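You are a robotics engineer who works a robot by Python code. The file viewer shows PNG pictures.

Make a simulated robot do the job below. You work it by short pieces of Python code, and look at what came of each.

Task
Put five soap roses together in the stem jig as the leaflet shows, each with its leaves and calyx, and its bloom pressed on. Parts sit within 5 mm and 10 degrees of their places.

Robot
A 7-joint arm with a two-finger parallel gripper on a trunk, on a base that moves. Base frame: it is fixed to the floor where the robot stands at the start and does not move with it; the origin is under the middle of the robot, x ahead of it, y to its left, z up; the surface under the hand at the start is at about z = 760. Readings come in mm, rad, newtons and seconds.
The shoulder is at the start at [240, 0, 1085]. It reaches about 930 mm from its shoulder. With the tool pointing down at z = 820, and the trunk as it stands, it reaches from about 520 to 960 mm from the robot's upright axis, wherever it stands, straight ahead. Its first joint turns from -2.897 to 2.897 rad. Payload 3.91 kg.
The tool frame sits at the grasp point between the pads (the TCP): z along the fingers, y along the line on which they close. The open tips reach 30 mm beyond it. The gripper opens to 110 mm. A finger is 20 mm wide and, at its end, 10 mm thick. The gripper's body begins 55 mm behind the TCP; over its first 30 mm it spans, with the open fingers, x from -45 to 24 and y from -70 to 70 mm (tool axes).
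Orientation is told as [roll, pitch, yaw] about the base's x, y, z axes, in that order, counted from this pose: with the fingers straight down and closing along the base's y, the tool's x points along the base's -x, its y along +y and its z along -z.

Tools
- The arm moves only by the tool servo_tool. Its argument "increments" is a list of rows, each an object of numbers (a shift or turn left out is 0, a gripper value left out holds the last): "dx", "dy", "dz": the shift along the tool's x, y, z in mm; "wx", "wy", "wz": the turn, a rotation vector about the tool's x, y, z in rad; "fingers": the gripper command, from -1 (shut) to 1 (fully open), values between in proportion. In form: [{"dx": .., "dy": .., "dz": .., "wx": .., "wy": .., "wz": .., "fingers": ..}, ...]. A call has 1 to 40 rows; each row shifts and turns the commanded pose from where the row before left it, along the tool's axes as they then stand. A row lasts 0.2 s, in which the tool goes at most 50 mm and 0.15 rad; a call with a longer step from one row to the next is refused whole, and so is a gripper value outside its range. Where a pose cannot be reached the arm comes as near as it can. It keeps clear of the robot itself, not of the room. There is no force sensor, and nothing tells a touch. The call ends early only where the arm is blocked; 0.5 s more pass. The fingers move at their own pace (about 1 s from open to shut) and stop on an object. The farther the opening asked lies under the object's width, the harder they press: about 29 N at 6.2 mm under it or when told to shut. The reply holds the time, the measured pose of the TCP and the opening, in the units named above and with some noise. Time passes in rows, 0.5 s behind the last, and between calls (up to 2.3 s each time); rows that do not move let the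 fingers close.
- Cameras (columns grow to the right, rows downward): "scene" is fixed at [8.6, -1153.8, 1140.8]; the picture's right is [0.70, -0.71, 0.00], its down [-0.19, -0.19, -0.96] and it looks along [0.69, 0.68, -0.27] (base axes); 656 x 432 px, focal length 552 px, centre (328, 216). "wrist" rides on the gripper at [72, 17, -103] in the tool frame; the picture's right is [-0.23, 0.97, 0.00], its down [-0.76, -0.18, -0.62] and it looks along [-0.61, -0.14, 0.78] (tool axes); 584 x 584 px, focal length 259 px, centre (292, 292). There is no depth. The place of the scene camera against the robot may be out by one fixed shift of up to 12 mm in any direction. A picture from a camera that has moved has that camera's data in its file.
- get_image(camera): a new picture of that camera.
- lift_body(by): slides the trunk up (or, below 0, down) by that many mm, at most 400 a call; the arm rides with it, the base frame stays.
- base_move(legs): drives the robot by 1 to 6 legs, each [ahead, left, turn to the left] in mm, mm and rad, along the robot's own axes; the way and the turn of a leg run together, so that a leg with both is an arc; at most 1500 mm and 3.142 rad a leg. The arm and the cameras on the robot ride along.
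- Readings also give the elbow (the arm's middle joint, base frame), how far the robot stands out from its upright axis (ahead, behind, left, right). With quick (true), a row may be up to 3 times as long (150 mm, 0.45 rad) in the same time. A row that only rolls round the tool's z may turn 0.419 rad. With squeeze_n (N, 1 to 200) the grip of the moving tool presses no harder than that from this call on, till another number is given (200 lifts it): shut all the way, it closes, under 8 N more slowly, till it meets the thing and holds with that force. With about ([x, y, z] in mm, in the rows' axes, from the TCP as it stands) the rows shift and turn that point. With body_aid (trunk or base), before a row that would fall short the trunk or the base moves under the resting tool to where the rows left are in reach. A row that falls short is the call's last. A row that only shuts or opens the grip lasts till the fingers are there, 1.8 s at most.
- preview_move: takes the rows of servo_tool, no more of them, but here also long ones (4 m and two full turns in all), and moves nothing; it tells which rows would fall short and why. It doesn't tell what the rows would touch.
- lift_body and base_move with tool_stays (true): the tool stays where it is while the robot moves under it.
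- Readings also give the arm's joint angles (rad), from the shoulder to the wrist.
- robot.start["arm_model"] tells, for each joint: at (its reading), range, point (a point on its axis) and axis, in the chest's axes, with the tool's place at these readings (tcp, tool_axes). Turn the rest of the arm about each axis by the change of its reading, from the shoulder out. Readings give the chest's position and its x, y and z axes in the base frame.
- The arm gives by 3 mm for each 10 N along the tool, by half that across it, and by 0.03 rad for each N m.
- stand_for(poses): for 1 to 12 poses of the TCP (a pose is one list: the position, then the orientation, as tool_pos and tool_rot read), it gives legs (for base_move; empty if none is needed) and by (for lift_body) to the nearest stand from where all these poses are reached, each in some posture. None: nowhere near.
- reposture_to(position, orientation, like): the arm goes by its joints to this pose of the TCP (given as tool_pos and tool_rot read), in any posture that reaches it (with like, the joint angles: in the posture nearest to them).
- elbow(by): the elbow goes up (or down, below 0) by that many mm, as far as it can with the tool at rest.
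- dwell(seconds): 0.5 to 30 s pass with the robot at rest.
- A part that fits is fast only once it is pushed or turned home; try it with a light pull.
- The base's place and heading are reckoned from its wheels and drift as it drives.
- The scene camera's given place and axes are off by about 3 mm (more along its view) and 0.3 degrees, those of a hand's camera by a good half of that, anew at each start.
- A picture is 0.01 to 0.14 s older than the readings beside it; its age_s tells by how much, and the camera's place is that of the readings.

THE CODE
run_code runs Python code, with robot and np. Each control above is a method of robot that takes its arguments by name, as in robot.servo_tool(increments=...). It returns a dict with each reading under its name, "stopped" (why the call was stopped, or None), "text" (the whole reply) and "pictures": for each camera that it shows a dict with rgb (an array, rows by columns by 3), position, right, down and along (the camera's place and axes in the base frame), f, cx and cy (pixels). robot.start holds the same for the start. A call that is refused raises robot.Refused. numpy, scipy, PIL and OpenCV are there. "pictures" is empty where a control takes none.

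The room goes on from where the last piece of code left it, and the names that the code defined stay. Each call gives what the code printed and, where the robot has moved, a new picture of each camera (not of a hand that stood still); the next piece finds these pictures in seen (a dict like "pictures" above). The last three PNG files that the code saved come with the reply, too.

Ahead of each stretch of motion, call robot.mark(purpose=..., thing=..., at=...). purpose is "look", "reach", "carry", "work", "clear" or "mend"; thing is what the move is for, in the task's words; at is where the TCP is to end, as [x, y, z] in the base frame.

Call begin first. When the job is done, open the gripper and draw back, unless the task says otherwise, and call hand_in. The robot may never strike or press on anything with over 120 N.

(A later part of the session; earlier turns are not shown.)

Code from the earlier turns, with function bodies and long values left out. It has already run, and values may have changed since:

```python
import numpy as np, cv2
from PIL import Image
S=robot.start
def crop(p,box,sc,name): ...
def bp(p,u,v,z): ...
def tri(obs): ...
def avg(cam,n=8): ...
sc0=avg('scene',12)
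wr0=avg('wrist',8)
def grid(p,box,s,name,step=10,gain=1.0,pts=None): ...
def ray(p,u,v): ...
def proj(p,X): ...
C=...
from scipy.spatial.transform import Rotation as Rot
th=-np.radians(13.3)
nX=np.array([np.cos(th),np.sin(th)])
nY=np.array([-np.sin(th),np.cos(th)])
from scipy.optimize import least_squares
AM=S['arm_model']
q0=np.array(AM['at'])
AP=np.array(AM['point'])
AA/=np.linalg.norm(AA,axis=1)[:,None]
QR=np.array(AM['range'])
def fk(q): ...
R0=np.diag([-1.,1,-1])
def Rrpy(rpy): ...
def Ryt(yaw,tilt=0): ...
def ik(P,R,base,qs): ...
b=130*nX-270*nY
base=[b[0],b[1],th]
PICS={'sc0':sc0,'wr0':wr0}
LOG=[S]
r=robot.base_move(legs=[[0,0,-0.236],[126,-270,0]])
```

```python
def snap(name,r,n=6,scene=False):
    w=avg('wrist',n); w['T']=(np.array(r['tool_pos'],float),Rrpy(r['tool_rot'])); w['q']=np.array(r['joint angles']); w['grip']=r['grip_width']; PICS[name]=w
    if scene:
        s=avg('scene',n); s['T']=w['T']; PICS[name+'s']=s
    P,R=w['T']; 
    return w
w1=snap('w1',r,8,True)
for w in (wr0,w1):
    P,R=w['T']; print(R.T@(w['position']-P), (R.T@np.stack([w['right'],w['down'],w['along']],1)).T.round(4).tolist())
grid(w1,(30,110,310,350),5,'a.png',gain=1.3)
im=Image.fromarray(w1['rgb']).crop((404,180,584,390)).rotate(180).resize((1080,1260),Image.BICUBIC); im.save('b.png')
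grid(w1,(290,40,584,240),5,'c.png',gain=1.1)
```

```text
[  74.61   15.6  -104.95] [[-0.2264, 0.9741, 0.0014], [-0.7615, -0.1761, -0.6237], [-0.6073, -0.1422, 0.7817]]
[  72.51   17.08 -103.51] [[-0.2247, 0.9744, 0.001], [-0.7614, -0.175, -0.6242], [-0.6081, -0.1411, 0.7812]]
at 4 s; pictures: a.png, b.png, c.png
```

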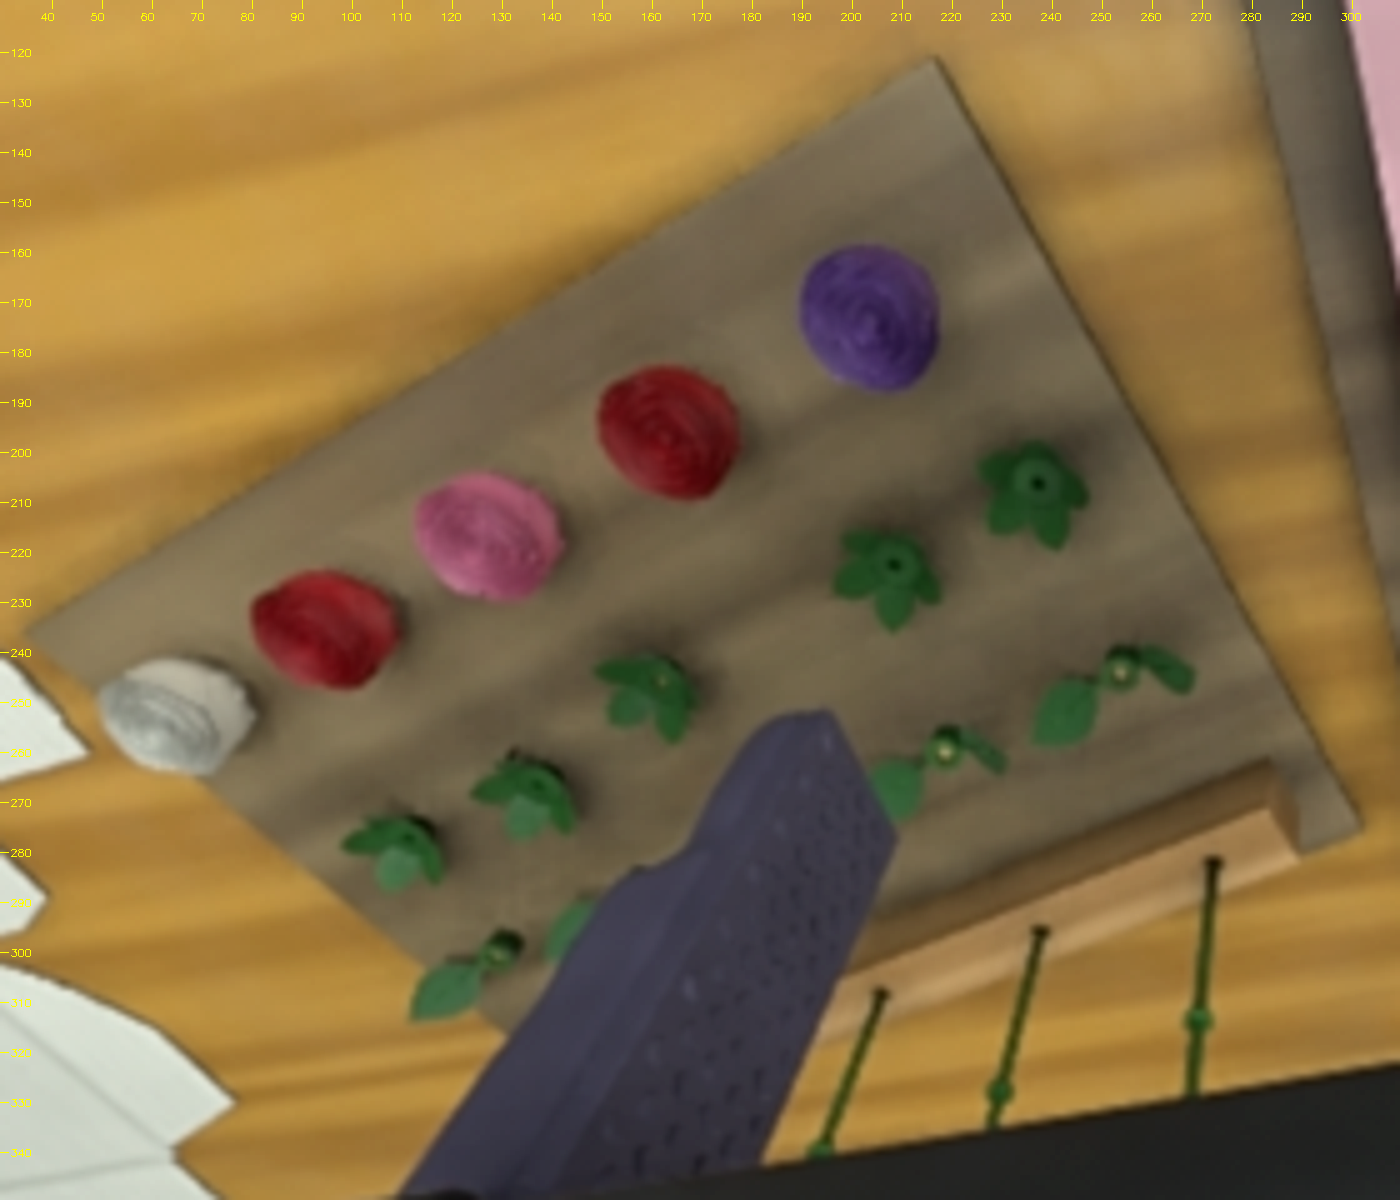

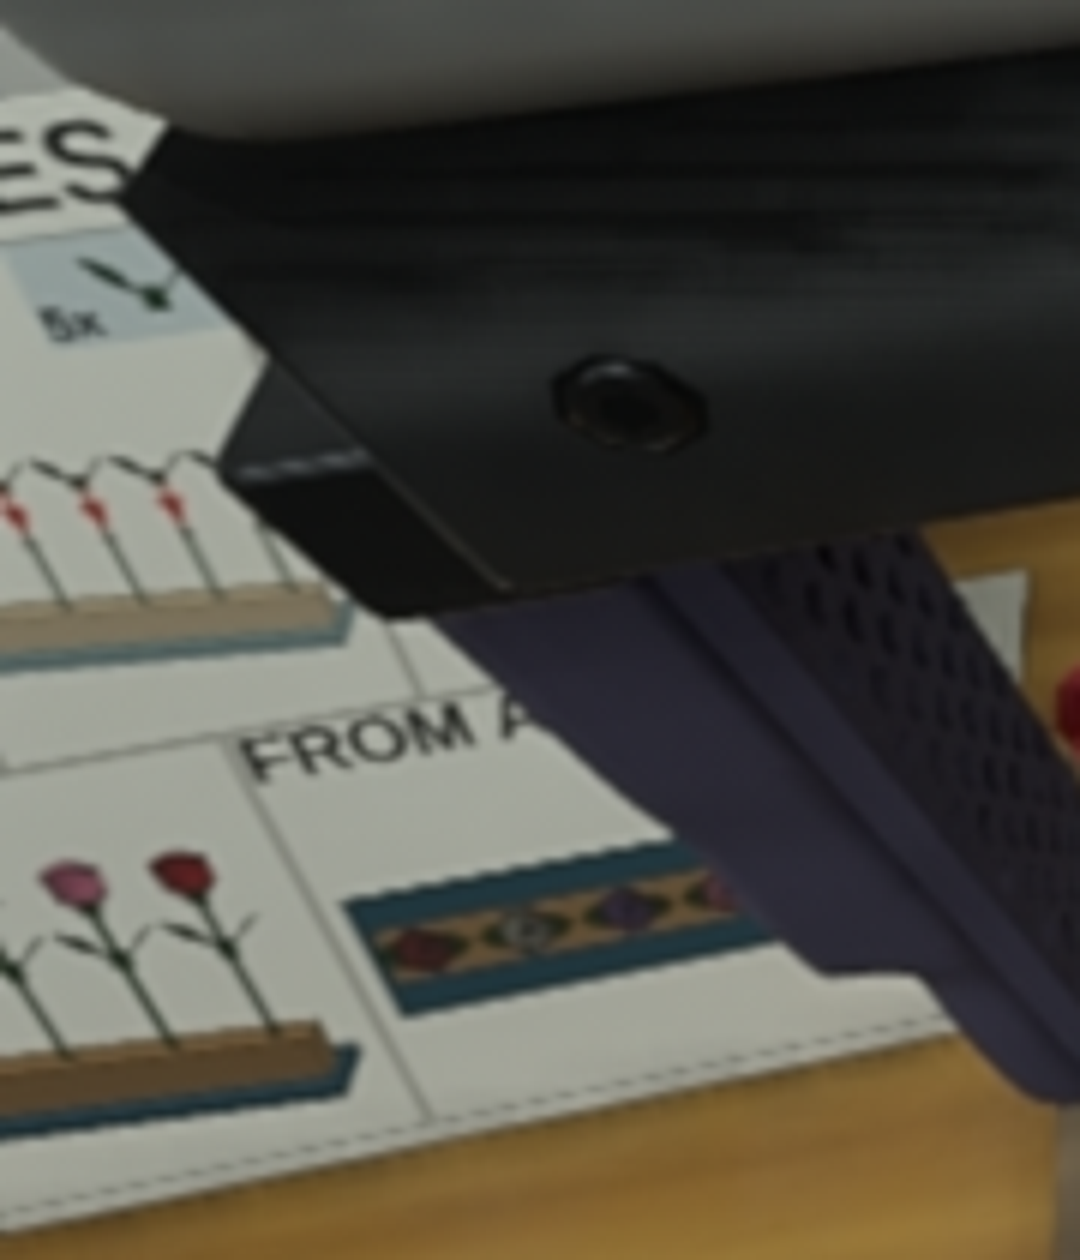

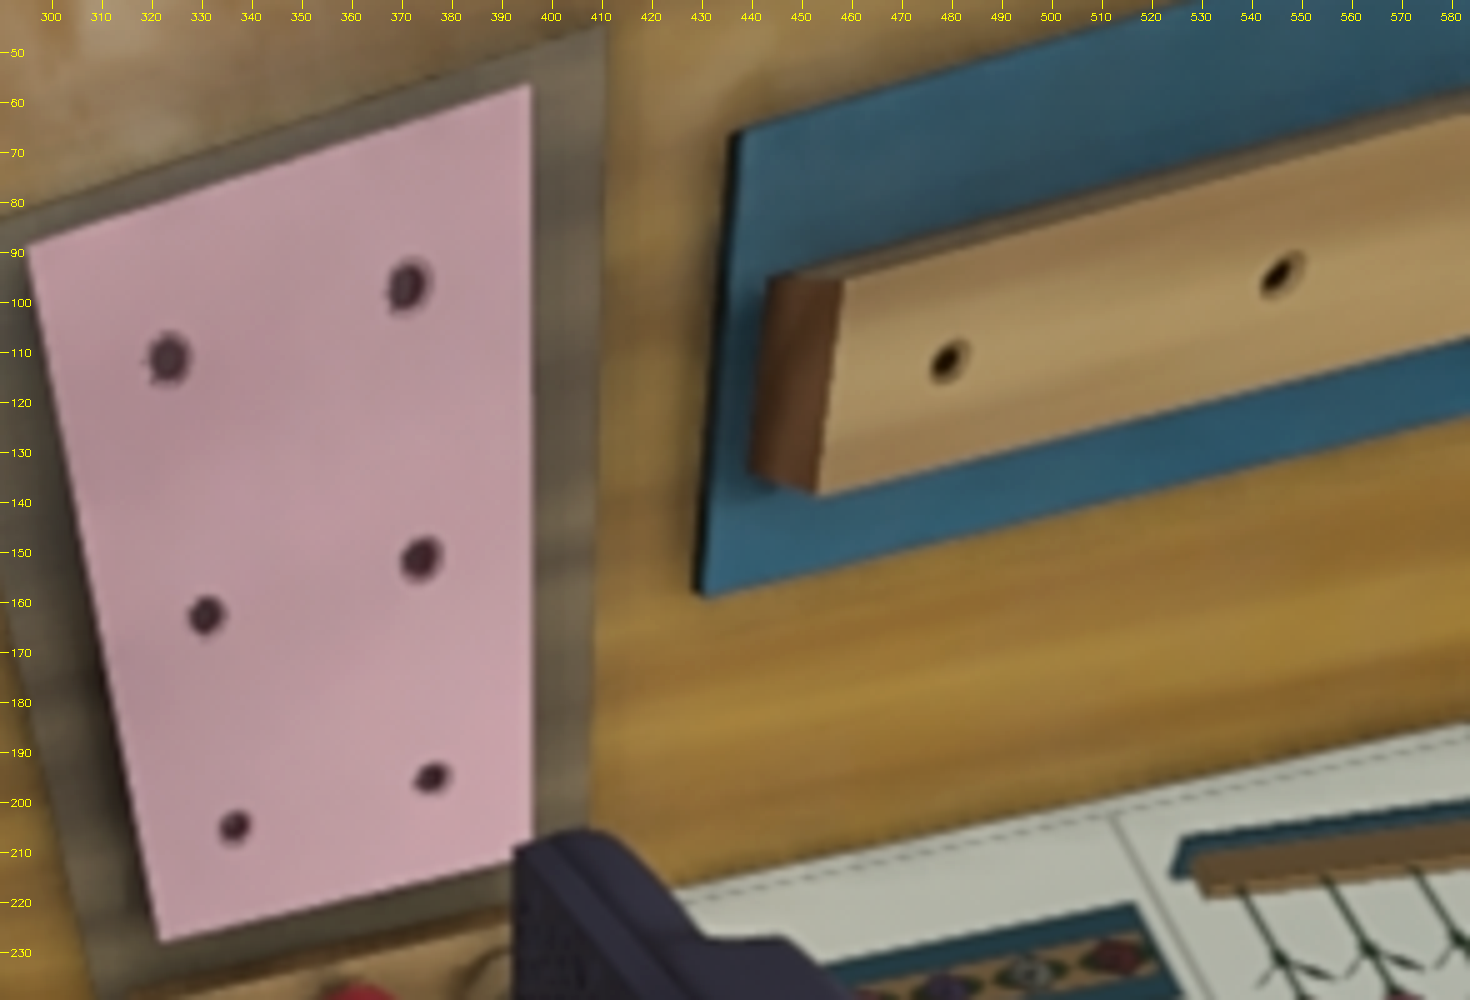

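```python
pv=robot.preview_move(increments=[{'dz':1}]); print(pv['text'])
rs=[]
for i in range(4):
    r=robot.dwell(seconds=0.5); p=robot.get_image(camera='wrist')['pictures']['wrist']
    print(r['time_s'],r['tool_pos'],r['tool_rot'],r['joint angles'],r['chest position'],r['robot x, y, heading'],p['position'],p['along'].round(4).tolist())
    rs.append(r)
print(w1['position'],w1['along'].round(4).tolist())
```

```text
every row is in reach
4.3 [595.6, -395.9, 1134.1] [0.001, 0.001, -0.231] [-1.251, 1.874, 0.934, 2.18, 0.932, 1.869, 2.012] [200.2, -322.2, 1085.6] [60.5, -288.0, -0.231] [ 529.  -362.8 1237.7] [0.5592, -0.2757, -0.7819]
4.9 [595.6, -395.9, 1134.1] [0.001, 0.001, -0.231] [-1.251, 1.874, 0.934, 2.18, 0.932, 1.869, 2.012] [200.2, -322.2, 1085.6] [60.5, -288.0, -0.231] [ 529.  -362.8 1237.7] [0.5592, -0.2757, -0.7819]
5.4 [595.6, -395.9, 1134.1] [0.001, 0.001, -0.231] [-1.251, 1.874, 0.934, 2.18, 0.932, 1.869, 2.012] [200.2, -322.2, 1085.6] [60.5, -288.0, -0.231] [ 529.  -362.8 1237.8] [0.5592, -0.2757, -0.7819]
5.9 [595.6, -395.9, 1134.1] [0.001, 0.001, -0.231] [-1.251, 1.874, 0.934, 2.18, 0.932, 1.869, 2.012] [200.2, -322.2, 1085.6] [60.5, -288.0, -0.231] [ 529.  -362.8 1237.8] [0.5592, -0.2757, -0.7819]
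[ 529.1 -362.6 1237.7] [0.5591, -0.2756, -0.7819]
at 6 s; pictures: scene, wrist
```

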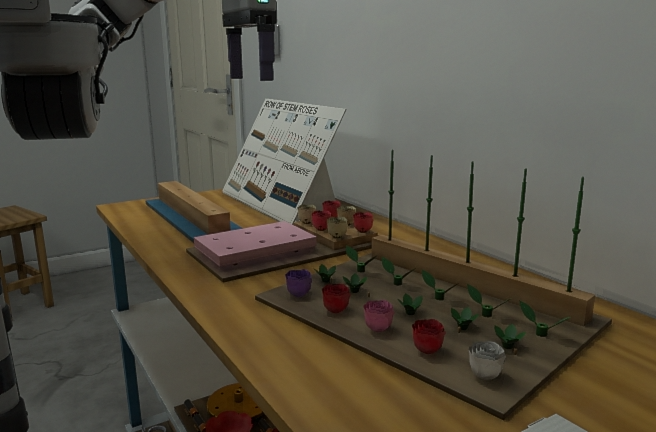

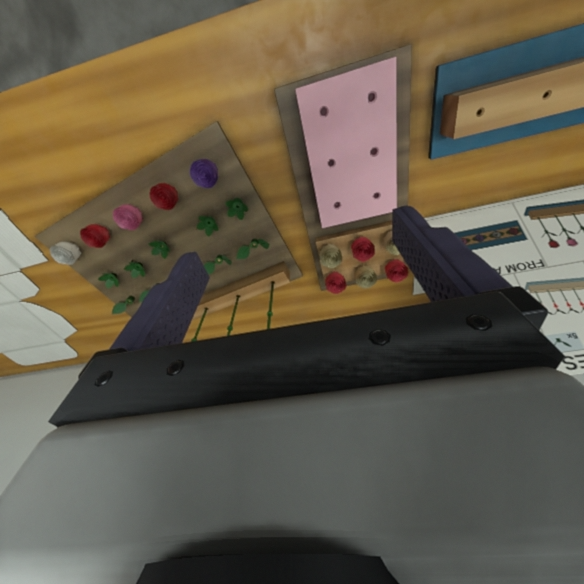

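```python
def dark(p,u,v,r=5,thr=0.5):
    g=p['f32'].mean(2); u0,v0=int(round(u)),int(round(v))
    w=g[v0-r-2:v0+r+3,u0-r-2:u0+r+3]; yy,xx=np.mgrid[-r-2:r+3,-r-2:r+3]
    ring=np.hypot(xx,yy)>r+0.5; bg=np.median(w[ring]); d=np.clip(bg-w-0.08*(bg-w.min()),0,None)*(~ring)
    d=np.minimum(d,thr*d.max()) if thr<1 else d
    return (u0+(d*xx).sum()/d.sum(), v0+(d*yy).sum()/d.sum())
OBS={}
def ob(pic,name,uv): OBS[(pic,name)]=tuple(uv)
for k,(a,b) in C.items():
    if k[0] in 'pj': 
        b=dark(wr0,*b,r=4)
    if k!='traycorner': ob('sc0',k,a); ob('wr0',k,b)
ob('wr0','j5',(389.5,246.2))
for k,uv in {'p1':(371.3,96.8),'p2':(323.4,111.3),'p3':(373.7,151.2),'p4':(331,162.5),'p5':(376,195),'p6':(336.6,204.7),'j1':(479.5,111.7),'j2':(546,94.2)}.items():
    ob('w1',k,dark(w1,*uv,r=6))
for k,uv in {'s1b':(272.6,282),'s1c':(269.3,313.5),'s2b':(237.8,295.6),'s2c':(229.5,327.6),'s3b':(206,308.3),'l1':(254,243.7)}.items(): ob('w1',k,uv)
def adj(p,x):
    q=dict(p); Rm=Rot.from_rotvec(x[3:6]).as_matrix(); q['position']=p['position']+x[:3]
    for k in ('right','down','along'): q[k]=Rm@p[k]
    return q
def ba(pri,verbose=True):
    pics=list(pri); names=sorted({n for (p,n) in OBS if sum((pp,n) in OBS for pp in pics)>=2})
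    X0=[tri([(PICS[p],*OBS[(p,n)]) for p in pics if (p,n) in OBS])[0] for n in names]
    def f(x):
        res=[]; X=x[6*len(pics):].reshape(-1,3)
        for i,p in enumerate(pics):
            c=adj(PICS[p],x[6*i:6*i+6]); res+= [x[6*i:6*i+3]/pri[p][0], x[6*i+3:6*i+6]/pri[p][1]]
            for j,n in enumerate(names):
                if (p,n) in OBS: res.append((proj(c,X[j])-OBS[(p,n)])/0.3)
        return np.concatenate(res)
    s=least_squares(f,np.r_[np.zeros(6*len(pics)),np.ravel(X0)],loss='soft_l1',f_scale=2)
    X=dict(zip(names,s.x[6*len(pics):].reshape(-1,3))); A={p:s.x[6*i:6*i+6] for i,p in enumerate(pics)}
    if verbose:
        print('rms',np.sqrt(np.mean(s.fun**2)))
        for p in pics: print(p,A[p][:3],A[p][3:]*1000)
        for n in names: print(n,X[n])
    return X,A
X,A=ba({'sc0':(8,0.006),'wr0':(4,0.005),'w1':(1.5,0.003)})
```

```text
rms 0.5157907975420541
sc0 [ 3.    4.45 -2.99] [-4.51  4.72  1.6 ]
wr0 [ 4.1   3.72 -0.8 ] [ 1.56 -2.12  4.36]
w1 [-0.63 -0.64  0.22] [ 0.29 -0.07 -0.93]
j1 [ 664.96 -150.41  816.91]
j2 [682.24 -72.64 817.12]
j3 [700.58   5.35 816.56]
j4 [719.95  83.03 816.83]
l1 [ 714.47 -537.09  782.36]
p1 [ 587.53 -271.79  798.58]
p2 [ 573.7  -336.3   799.33]
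p3 [ 654.02 -286.22  798.92]
p4 [ 640.15 -350.29  799.15]
p5 [ 720.84 -299.9   799.29]
p6 [ 706.88 -365.    798.95]
s1b [ 794.67 -538.39  809.62]
s1c [ 794.36 -538.48  902.86]
s1t [ 794.19 -538.56  980.47]
s2b [ 793.8  -622.45  810.11]
s2c [ 793.5  -622.44  903.  ]
s3b [ 792.66 -706.24  809.89]
at 6 s; pictures: none, as the robot has not moved
```

```python
CMD=[np.array(r['tool_pos'],float),Rrpy(r['tool_rot']),1.0]
LAST=[r]
def fing(w): return float(np.clip(2*w/110-1,-1,1))
def mkrows(poses,fs=None):
    P,R=CMD[0].copy(),CMD[1].copy(); rows=[]
    for i,(Pn,Rn) in enumerate(poses):
        d=R.T@(Pn-P); w=Rot.from_matrix(R.T@Rn).as_rotvec()
        row=dict(dx=float(d[0]),dy=float(d[1]),dz=float(d[2]),wx=float(w[0]),wy=float(w[1]),wz=float(w[2]))
        if fs is not None and fs[i] is not None: row['fingers']=float(fs[i])
        rows.append(row); P,R=Pn,Rn
    return rows
def plan(wps,v=42,wmax=0.13,blend=25,v0=8,v1=6,acc=12,start=None):
    # wps: list of (P,R[,vmax]); returns poses, one per row, corners rounded, speed eased
    st=start or (CMD[0],CMD[1])
    pts=[(np.array(st[0],float),st[1],v)]+[(np.array(w[0],float),w[1],w[2] if len(w)>2 else v) for w in wps]
    Ps=[];Rs=[];Vs=[];seg=[]
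    for k,(a,b) in enumerate(zip(pts[:-1],pts[1:])):
        rv=Rot.from_matrix(a[1].T@b[1]).as_rotvec(); L=max(np.linalg.norm(b[0]-a[0]),np.linalg.norm(rv)/wmax*v,1e-3); n=max(int(L/0.5),1)
        for i in range(n):
            s=i/n; Ps.append(a[0]+s*(b[0]-a[0])); Rs.append((k,s,rv)); Vs.append(b[2]); seg.append(L/n)
    Ps.append(pts[-1][0]); Rs.append((len(pts)-2,1.0,rv)); Vs.append(Vs[-1]); Ps=np.array(Ps); N=len(Ps)
    cs=np.vstack([np.zeros(3),np.cumsum(Ps,0)]); Q=Ps.copy(); h=int(blend/0.5)
    for i in range(N):
        k=min(h,i,N-1-i); Q[i]=(cs[i+k+1]-cs[i-k])/(2*k+1)
    Vs=np.array(Vs,float); Vs[0]=min(Vs[0],v0); Vs[-1]=min(Vs[-1],v1)
    for i in range(1,N): Vs[i]=min(Vs[i],np.sqrt(Vs[i-1]**2+2*acc*seg[i-1]))
    for i in range(N-2,-1,-1): Vs[i]=min(Vs[i],np.sqrt(Vs[i+1]**2+2*acc*seg[i]))
    t=np.r_[0,np.cumsum(np.array(seg)/((Vs[1:]+Vs[:-1])/2))]; n=max(int(np.ceil(t[-1])),1)
    out=[]
    for j in range(1,n+1):
        i=N-1 if j==n else min(int(np.searchsorted(t,t[-1]*j/n)),N-1)
        k,s,rv=Rs[i]; out.append((Q[i].copy(),pts[k][1]@Rot.from_rotvec(rv*s).as_matrix()))
    return out
def report(r):
    P=np.array(r['tool_pos']); R=Rrpy(r['tool_rot'])
    print('t',r['time_s'],'pos',P,'rot',r['tool_rot'],'grip',r['grip_width'],'| meas-cmd',P-CMD[0],Rot.from_matrix(R@CMD[1].T).as_rotvec()*1000,'| q',r['joint angles'],'chest',r['chest position'],'stopped',r['stopped'])
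def run(poses,fs=None,check=True,**kw):
    if fs is None: fs=[None]*len(poses)
    while poses:
        ps,ff=poses[:40],fs[:40]; poses,fs=poses[40:],fs[40:]
        rows=mkrows(ps,ff)
        if check:
            pv=robot.preview_move(increments=rows)
            if 'every row is in reach' not in pv['text']: raise RuntimeError(pv['text'])
        r=robot.servo_tool(increments=rows,**kw); LAST[0]=r; LOG.append(r)
        CMD[0],CMD[1]=ps[-1][0].copy(),ps[-1][1].copy()
        report(r)
        if r['stopped']: print(r['text']); raise RuntimeError('stopped')
    return r
def go(wps,w=None,wat=0,**kw):
    pk={k:kw.pop(k) for k in list(kw) if k in ('v','blend','v0','v1','acc','wmax')}
    ps=plan(wps,**pk); fs=[None]*len(ps)
    if w is not None: fs[min(int(wat*len(ps)),len(ps)-1)]=fing(w)
    return run(ps,fs,**kw)
robot.mark(purpose='reach',thing='stem',at=[794,-538,945])
r=go([([794,-538.5,1032],Ryt(-0.23))],w=40)
w=snap('w2',r,6,True)
grid(w,(180,120,420,340),5,'a.png',gain=1.3,pts=proj(w,[X['s1b'],X['s1c'],X['s1t']]))
```

```text
t 8.0 pos [ 794.5 -539.5 1031.8] rot [-0.002, 0.0, -0.228] grip 40.1 | meas-cmd [ 0.5 -1.  -0.2] [-1.95  0.45  2.  ] | q [-0.681, 1.819, 1.421, 1.583, 1.316, 1.71, 2.201] chest [199.5, -322.7, 1083.4] stopped None
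at 8 s; pictures: scene, wrist, a.png
```

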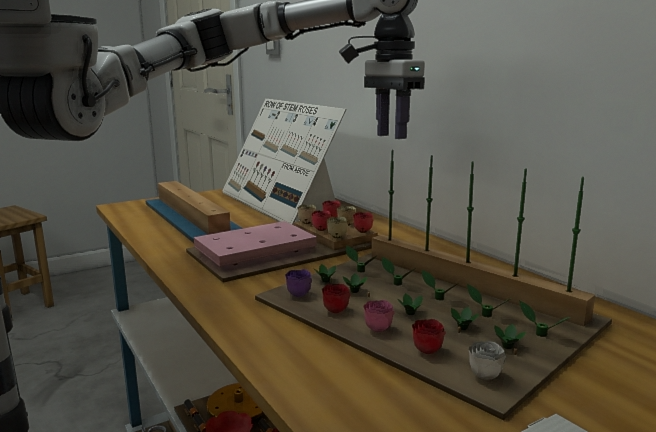

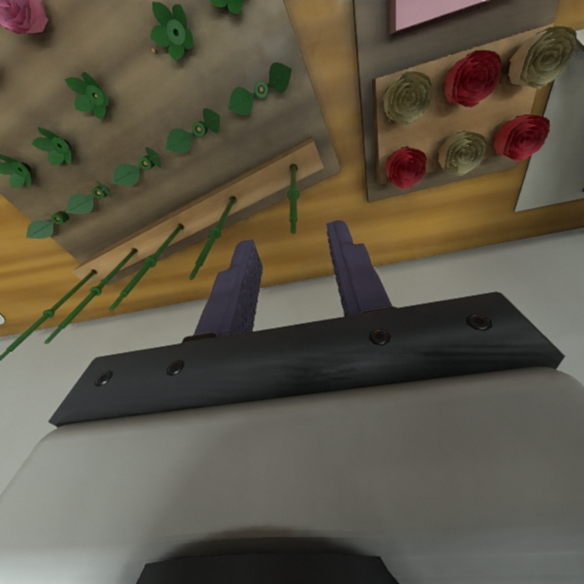

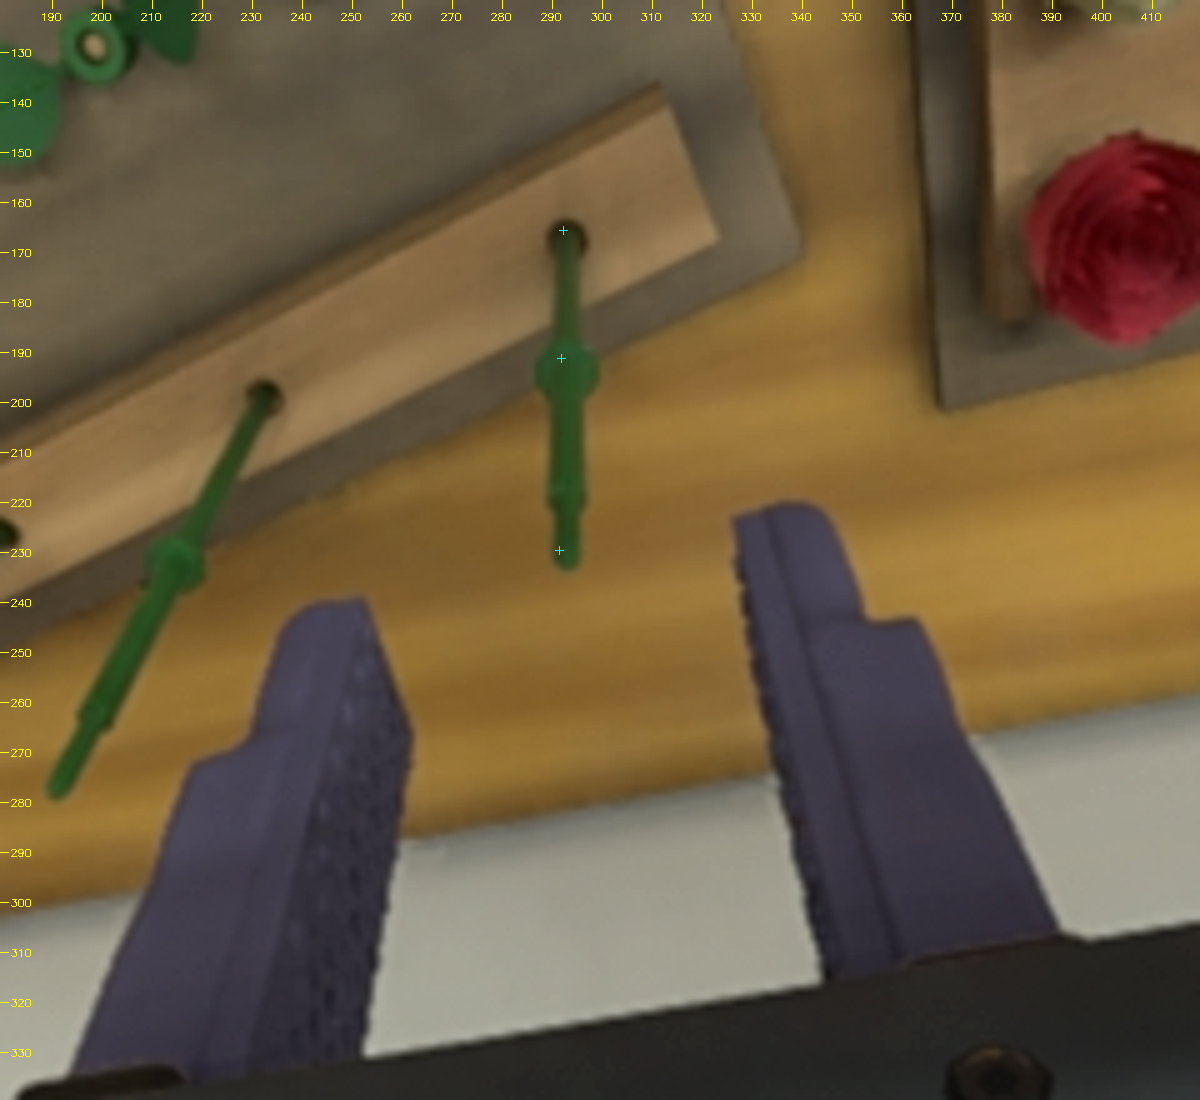

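```python
def camtool(w):
    P,R=w['T']; return R.T@(w['position']-P), R.T@np.stack([w['right'],w['down'],w['along']],1)
for k in ('wr0','w1','w2'):
    a,b=camtool(PICS[k]); print(k,a,b.T.round(4).tolist())
Rc=Rot.from_matrix([camtool(PICS[k])[1] for k in ('wr0','w1','w2')]).mean().as_matrix()
def mkcam(pos,Rm,p=None):
    return dict(position=np.array(pos,float),right=Rm[:,0],down=Rm[:,1],along=Rm[:,2],f=259.0,cx=292.0,cy=292.0)
CT=mkcam([72,17,-103],Rc)
for wd in (110,40.1):
    print(wd,proj(CT,[[10,-wd/2,30],[-10,-wd/2,30],[10,wd/2,30],[-10,wd/2,30]]))
def fpts(wd): return proj(CT,[[10,-wd/2,30],[-10,-wd/2,30],[10,wd/2,30],[-10,wd/2,30]])
grid(w,(220,205,370,295),9,'a.png',gain=1.3,pts=fpts(40.1))
grid(w1,(160,190,440,300),5,'b.png',gain=1.3,pts=fpts(110))
grid(w,(0,0,310,250),5,'c.png',gain=1.4)
```

```text
wr0 [  74.61   15.6  -104.95] [[-0.2264, 0.9741, 0.0014], [-0.7615, -0.1761, -0.6237], [-0.6073, -0.1422, 0.7817]]
w1 [  72.51   17.08 -103.51] [[-0.2247, 0.9744, 0.001], [-0.7614, -0.175, -0.6242], [-0.6081, -0.1411, 0.7812]]
w2 [  71.56   17.99 -104.34] [[-0.2274, 0.9738, 0.0016], [-0.7613, -0.1768, -0.6238], [-0.6072, -0.143, 0.7816]]
110 [[196.08 252.08]
 [210.3  279.05]
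 [388.88 210.76]
 [388.81 243.95]]
40.1 [[252.89 239.9 ]
 [263.21 268.65]
 [323.   224.88]
 [328.14 255.88]]
at 8 s; pictures: a.png, b.png, c.png
```

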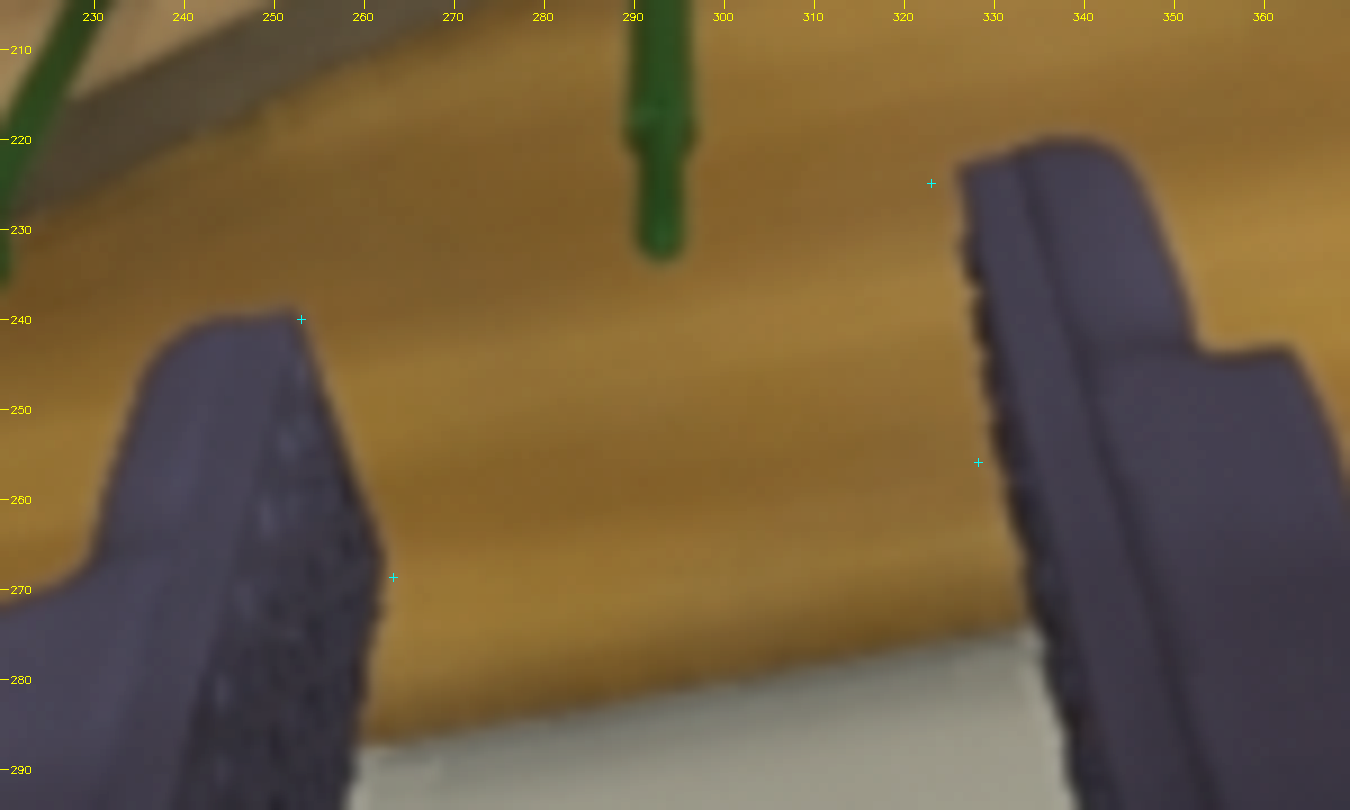

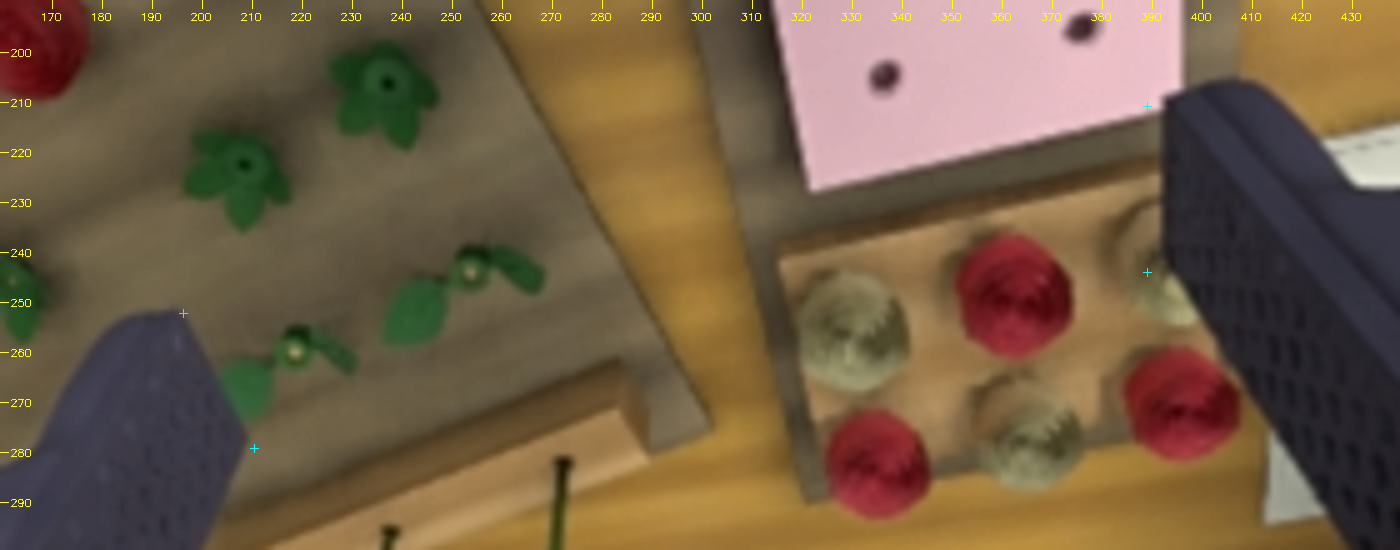

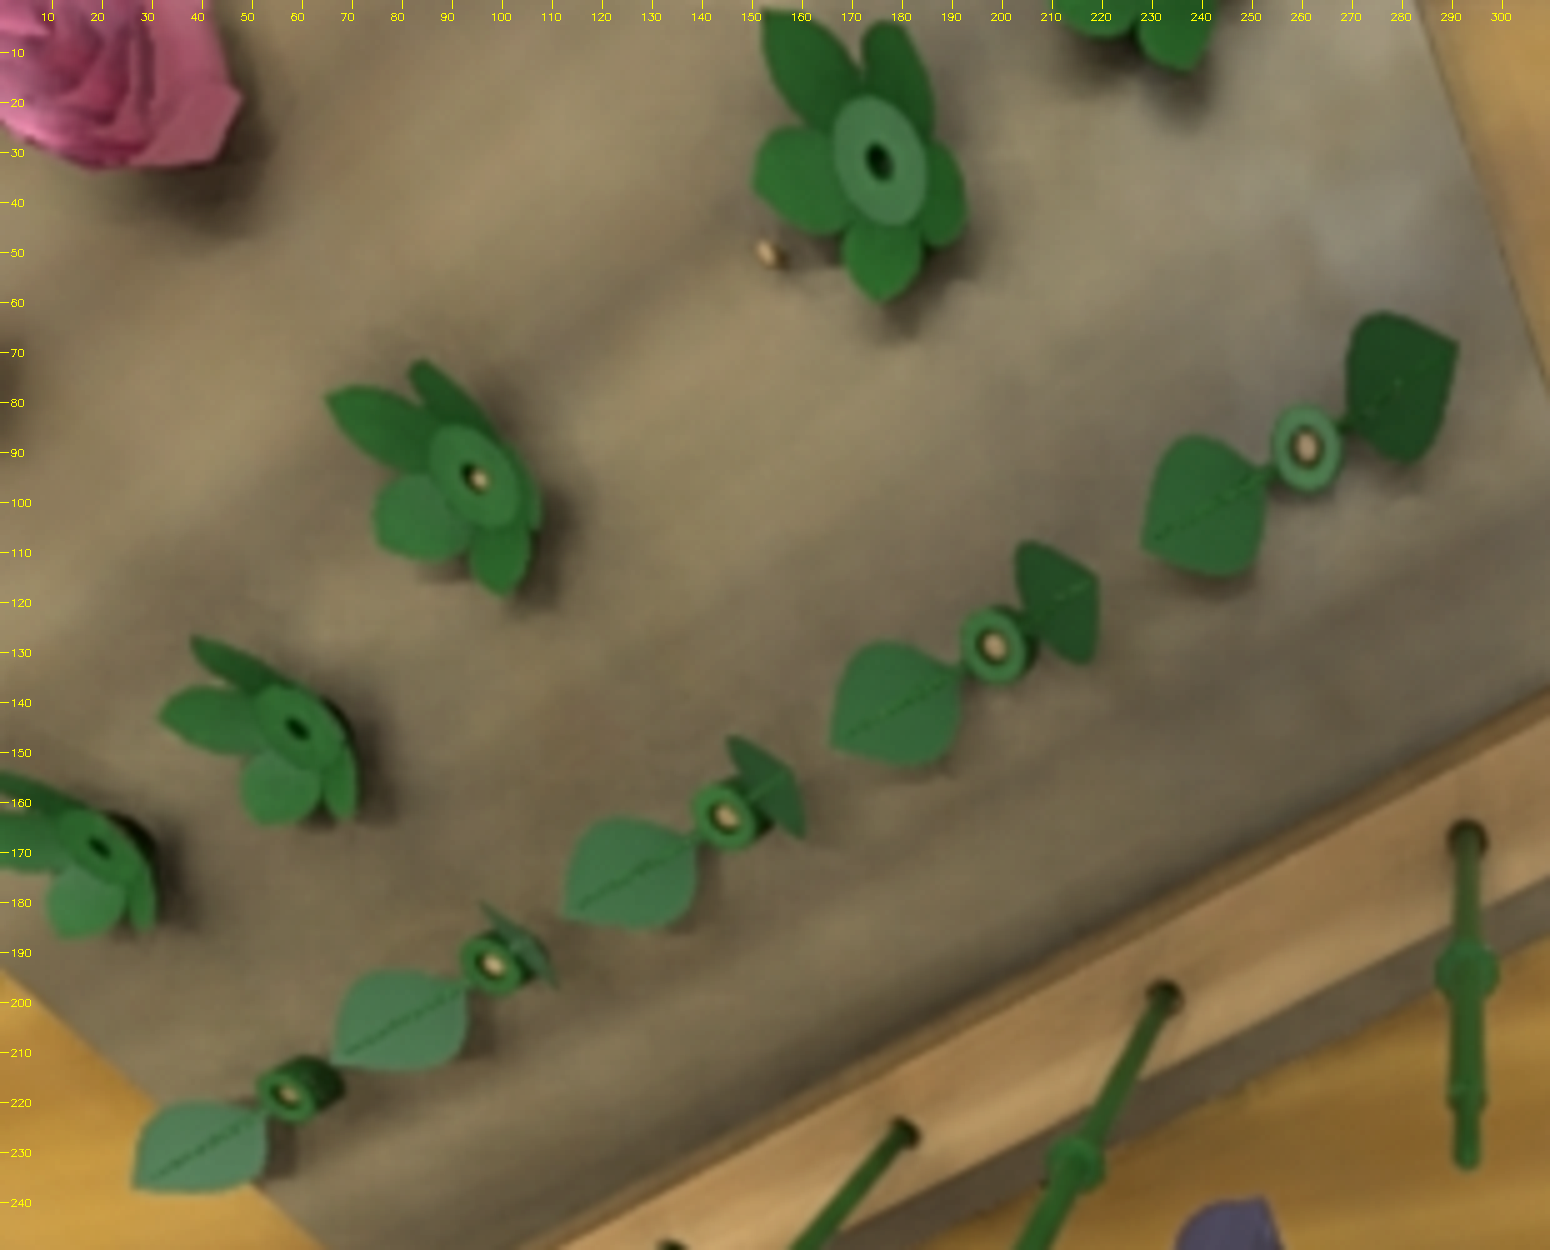

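```python
for k,uv in {'s1b':(293,167.4),'s1c':(293,194.3),'s1t':(293,231),'s2b':(232.3,199),'s2c':(214.8,232.7),'s2t':(191.3,277),'s3b':(180,226.5),'l1':(261,89),'l2':(198.7,128.4),'l3':(145.2,162.5),'l4':(98.4,192.2),'l5':(57.6,218),
  'c2':(175.6,31.7),'c3':(94.8,95),'c4':(59.1,145.2),'c5':(19.4,168.7)}.items(): ob('w2',k,uv)
for k,uv in {'l2':(218.7,259.6),'l5':(129.5,300.2),'c1':(237.3,206),'c2':(208.4,222.4),'c3':(162,245.5),'c4':(137,266.6),'c5':(111,277.2)}.items(): ob('w1',k,uv)
for k,uv in {'s2t':(431.4,154.6),'l2':(397.6,275.7),'l3':(439.4,289.8),'l4':(486.8,306.2),'l5':(541.7,324.6)}.items(): ob('sc0',k,uv)
X,A=ba({'sc0':(8,0.006),'wr0':(4,0.005),'w1':(1.5,0.003),'w2':(1.2,0.003)})
P,R=w['T']
for k in ('s1t','s1c','s1b'):
    print(k,bp(CT,*OBS[('w2',k)],P[2]-X[k][2]))
```

```text
rms 0.58666529641856
sc0 [ 1.22  2.57 -7.08] [-3.34  0.98  1.19]
wr0 [ 5.03  4.96 -1.75] [ 0.78 -2.53  4.29]
w1 [ 0.05 -0.47  0.17] [-0.14 -0.84 -0.46]
w2 [-0.45 -0.14  0.19] [0.56 2.08 0.47]
c2 [ 640.71 -590.76  779.72]
c3 [ 639.37 -705.45  778.06]
c4 [ 653.79 -787.15  778.51]
c5 [ 648.64 -858.2   778.81]
j1 [ 666.28 -149.75  815.67]
j2 [683.52 -71.85 816.02]
j3 [701.86   6.2  815.61]
j4 [721.11  83.88 816.09]
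l1 [ 716.01 -537.75  780.87]
l2 [ 715.23 -621.57  781.56]
l3 [ 714.8  -705.48  781.6 ]
l4 [ 714.01 -789.69  781.36]
l5 [ 713.41 -873.62  781.26]
p1 [ 588.75 -271.47  796.97]
p2 [ 574.9  -336.21  797.62]
p3 [ 655.42 -285.92  797.47]
p4 [ 641.54 -350.19  797.61]
p5 [ 722.4  -299.62  798.02]
p6 [ 708.43 -364.91  797.58]
s1b [ 796.17 -538.54  808.49]
s1c [ 796.56 -538.84  901.84]
s1t [ 795.33 -538.24  979.55]
s2b [ 795.45 -623.07  808.89]
s2c [ 795.9  -623.54  901.97]
s2t [ 795.45 -622.51  979.06]
s3b [ 794.82 -707.32  808.67]
s1t [-0.16  1.03 52.25]
s1c [ -2.11   0.84 129.96]
s1b [ -1.7    1.24 223.31]
at 8 s; pictures: none, as the robot has not moved
```

```python
def grip(w=None,**kw):
    f=-1.0 if w is None else fing(w)
    r=robot.servo_tool(increments=[{'fingers':f}],**kw); LAST[0]=r; LOG.append(r); report(r); return r
R_=Ryt(-0.23)
r=go([([795,-538.5,946],R_)],w=24,wat=0.3,v=30)
wa=snap('w3',r,4)
r=grip()
wb=snap('w4',r,4,True)
print(r['text'])
grid(wa,(220,150,370,340),5,'a.png',gain=1.3)
grid(wb,(220,150,370,340),5,'b.png',gain=1.3)
```

```text
t 9.4 pos [ 796.4 -538.2  947. ] rot [-0.002, 0.0, -0.23] grip 24.4 | meas-cmd [1.4 0.3 1. ] [-1.95  0.46 -0.  ] | q [-0.695, 1.71, 1.529, 1.655, 1.426, 1.597, 2.176] chest [199.6, -322.6, 1083.4] stopped None
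t 10.2 pos [ 796.3 -538.1  947.2] rot [-0.002, -0.002, -0.23] grip 4.9 | meas-cmd [1.3 0.4 1.2] [-2.4  -1.49 -0.  ] | q [-0.695, 1.71, 1.529, 1.655, 1.426, 1.597, 2.176] chest [199.5, -322.6, 1083.4] stopped None
time_s: 10.2
tool_pos: [796.3, -538.1, 947.2]
tool_rot: [-0.002, -0.002, -0.23]
grip_width: 4.9
joint angles: [-0.695, 1.71, 1.529, 1.655, 1.426, 1.597, 2.176]
elbow: [626.6, -215.9, 1135.1]
joints allow a turn about the tool's z of: [0.698, -5.236]
trunk travel left (down, up): [-600.0, 82.0]
robot x, y, heading: [60.5, -288.0, -0.231]
stands out: [820.0, 340.0, 340.0, 340.0]
chest position: [199.5, -322.6, 1083.4]
chest axes: [[0.9737, -0.2279, 0.0], [0.2279, 0.9737, 0.0], [0.0, 0.0, 1.0]]
at 10 s; pictures: scene, wrist, a.png, b.png
```

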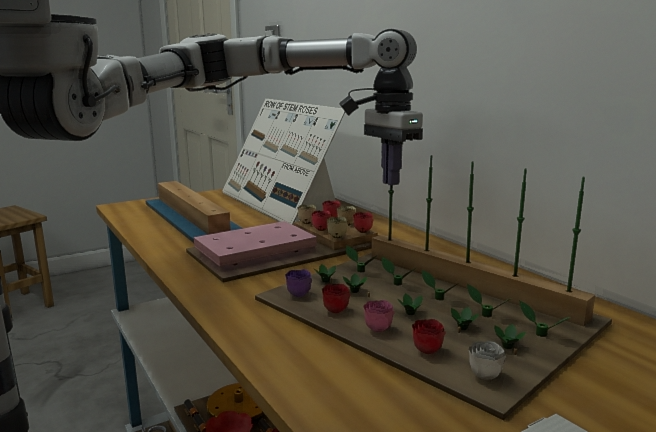

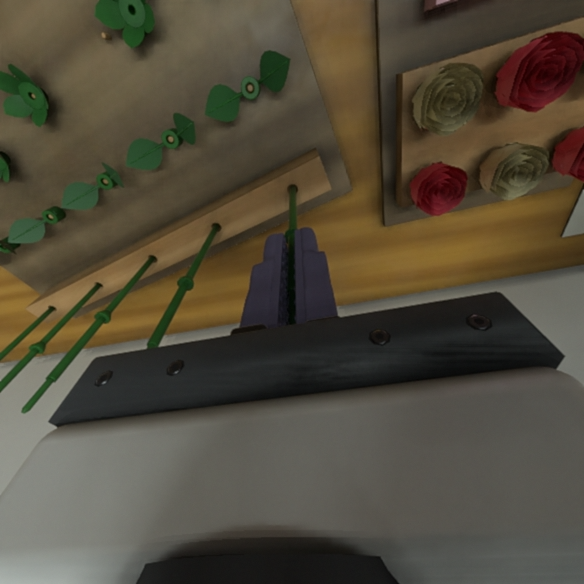

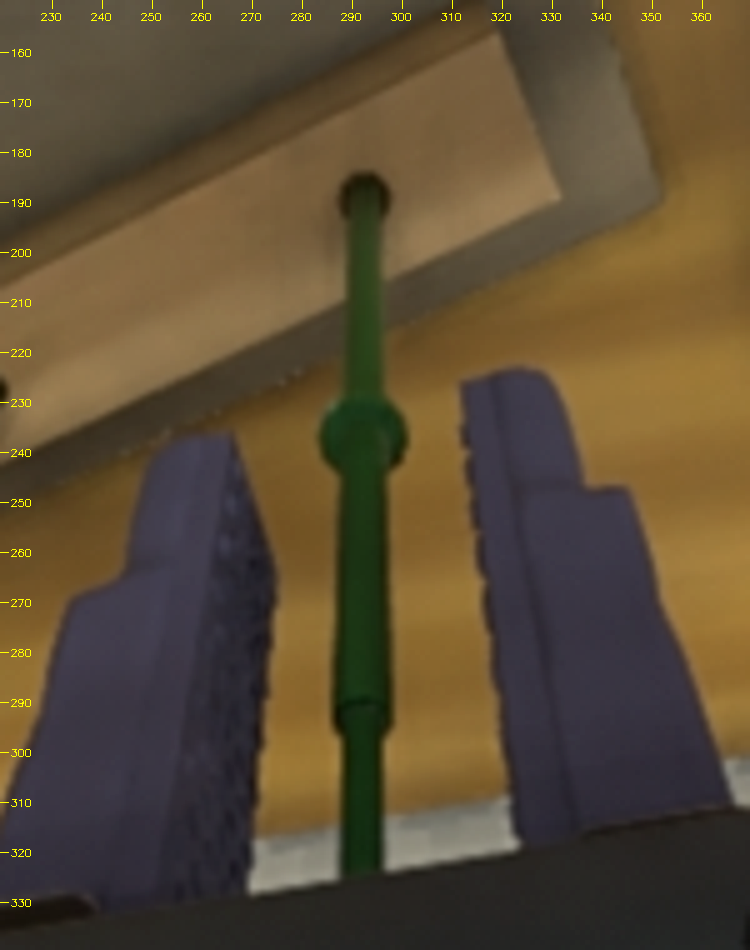

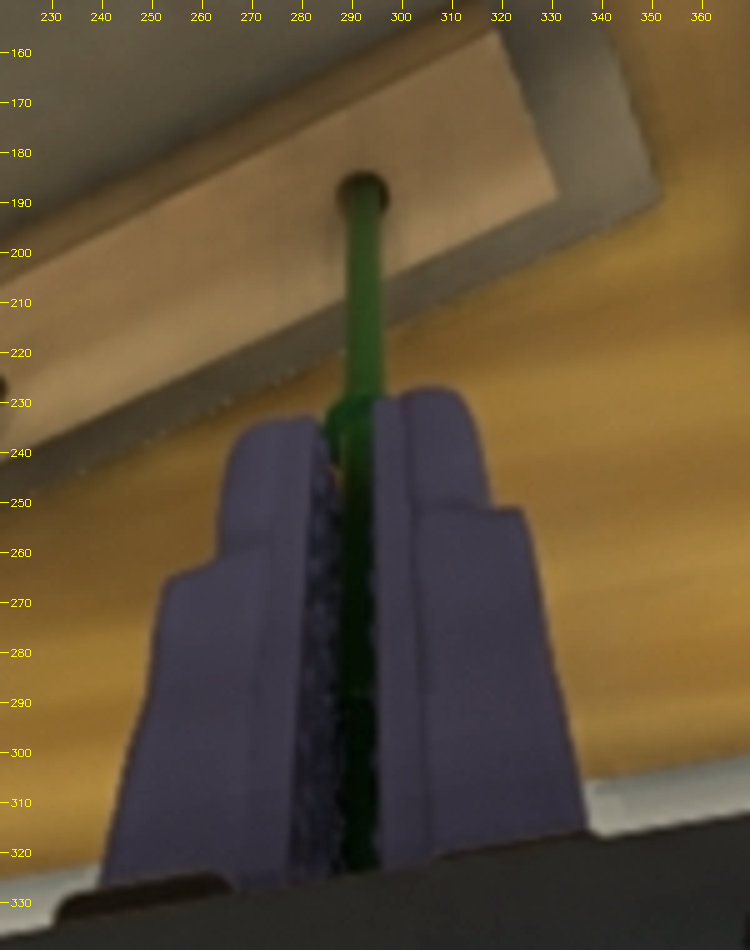

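```python
robot.mark(purpose='carry',thing='stem',at=[738,162,955])
r=go([([795,-538.5,1012],R_,22),([790,-520,1045],R_),([738,140,1045],Ryt(0.7)),([738,162,1025],Ryt(0.7))],blend=15)
w=snap('w5',r,6,True)
grid(w,(200,100,400,260),7,'a.png',gain=1.2)
grid(PICS['w5s'],(140,60,260,230),7,'b.png',gain=1.5)
```

```text
t 15.3 pos [ 739.3  162.3 1023.5] rot [-0.002, -0.003, 0.702] grip 4.9 | meas-cmd [ 1.3  0.3 -1.5] [ 0.41 -3.58  2.  ] | q [-1.513, 1.772, 1.501, 0.836, 1.466, 1.754, 2.871] chest [199.6, -322.6, 1083.6] stopped None
at 15 s; pictures: scene, wrist, a.png, b.png
```

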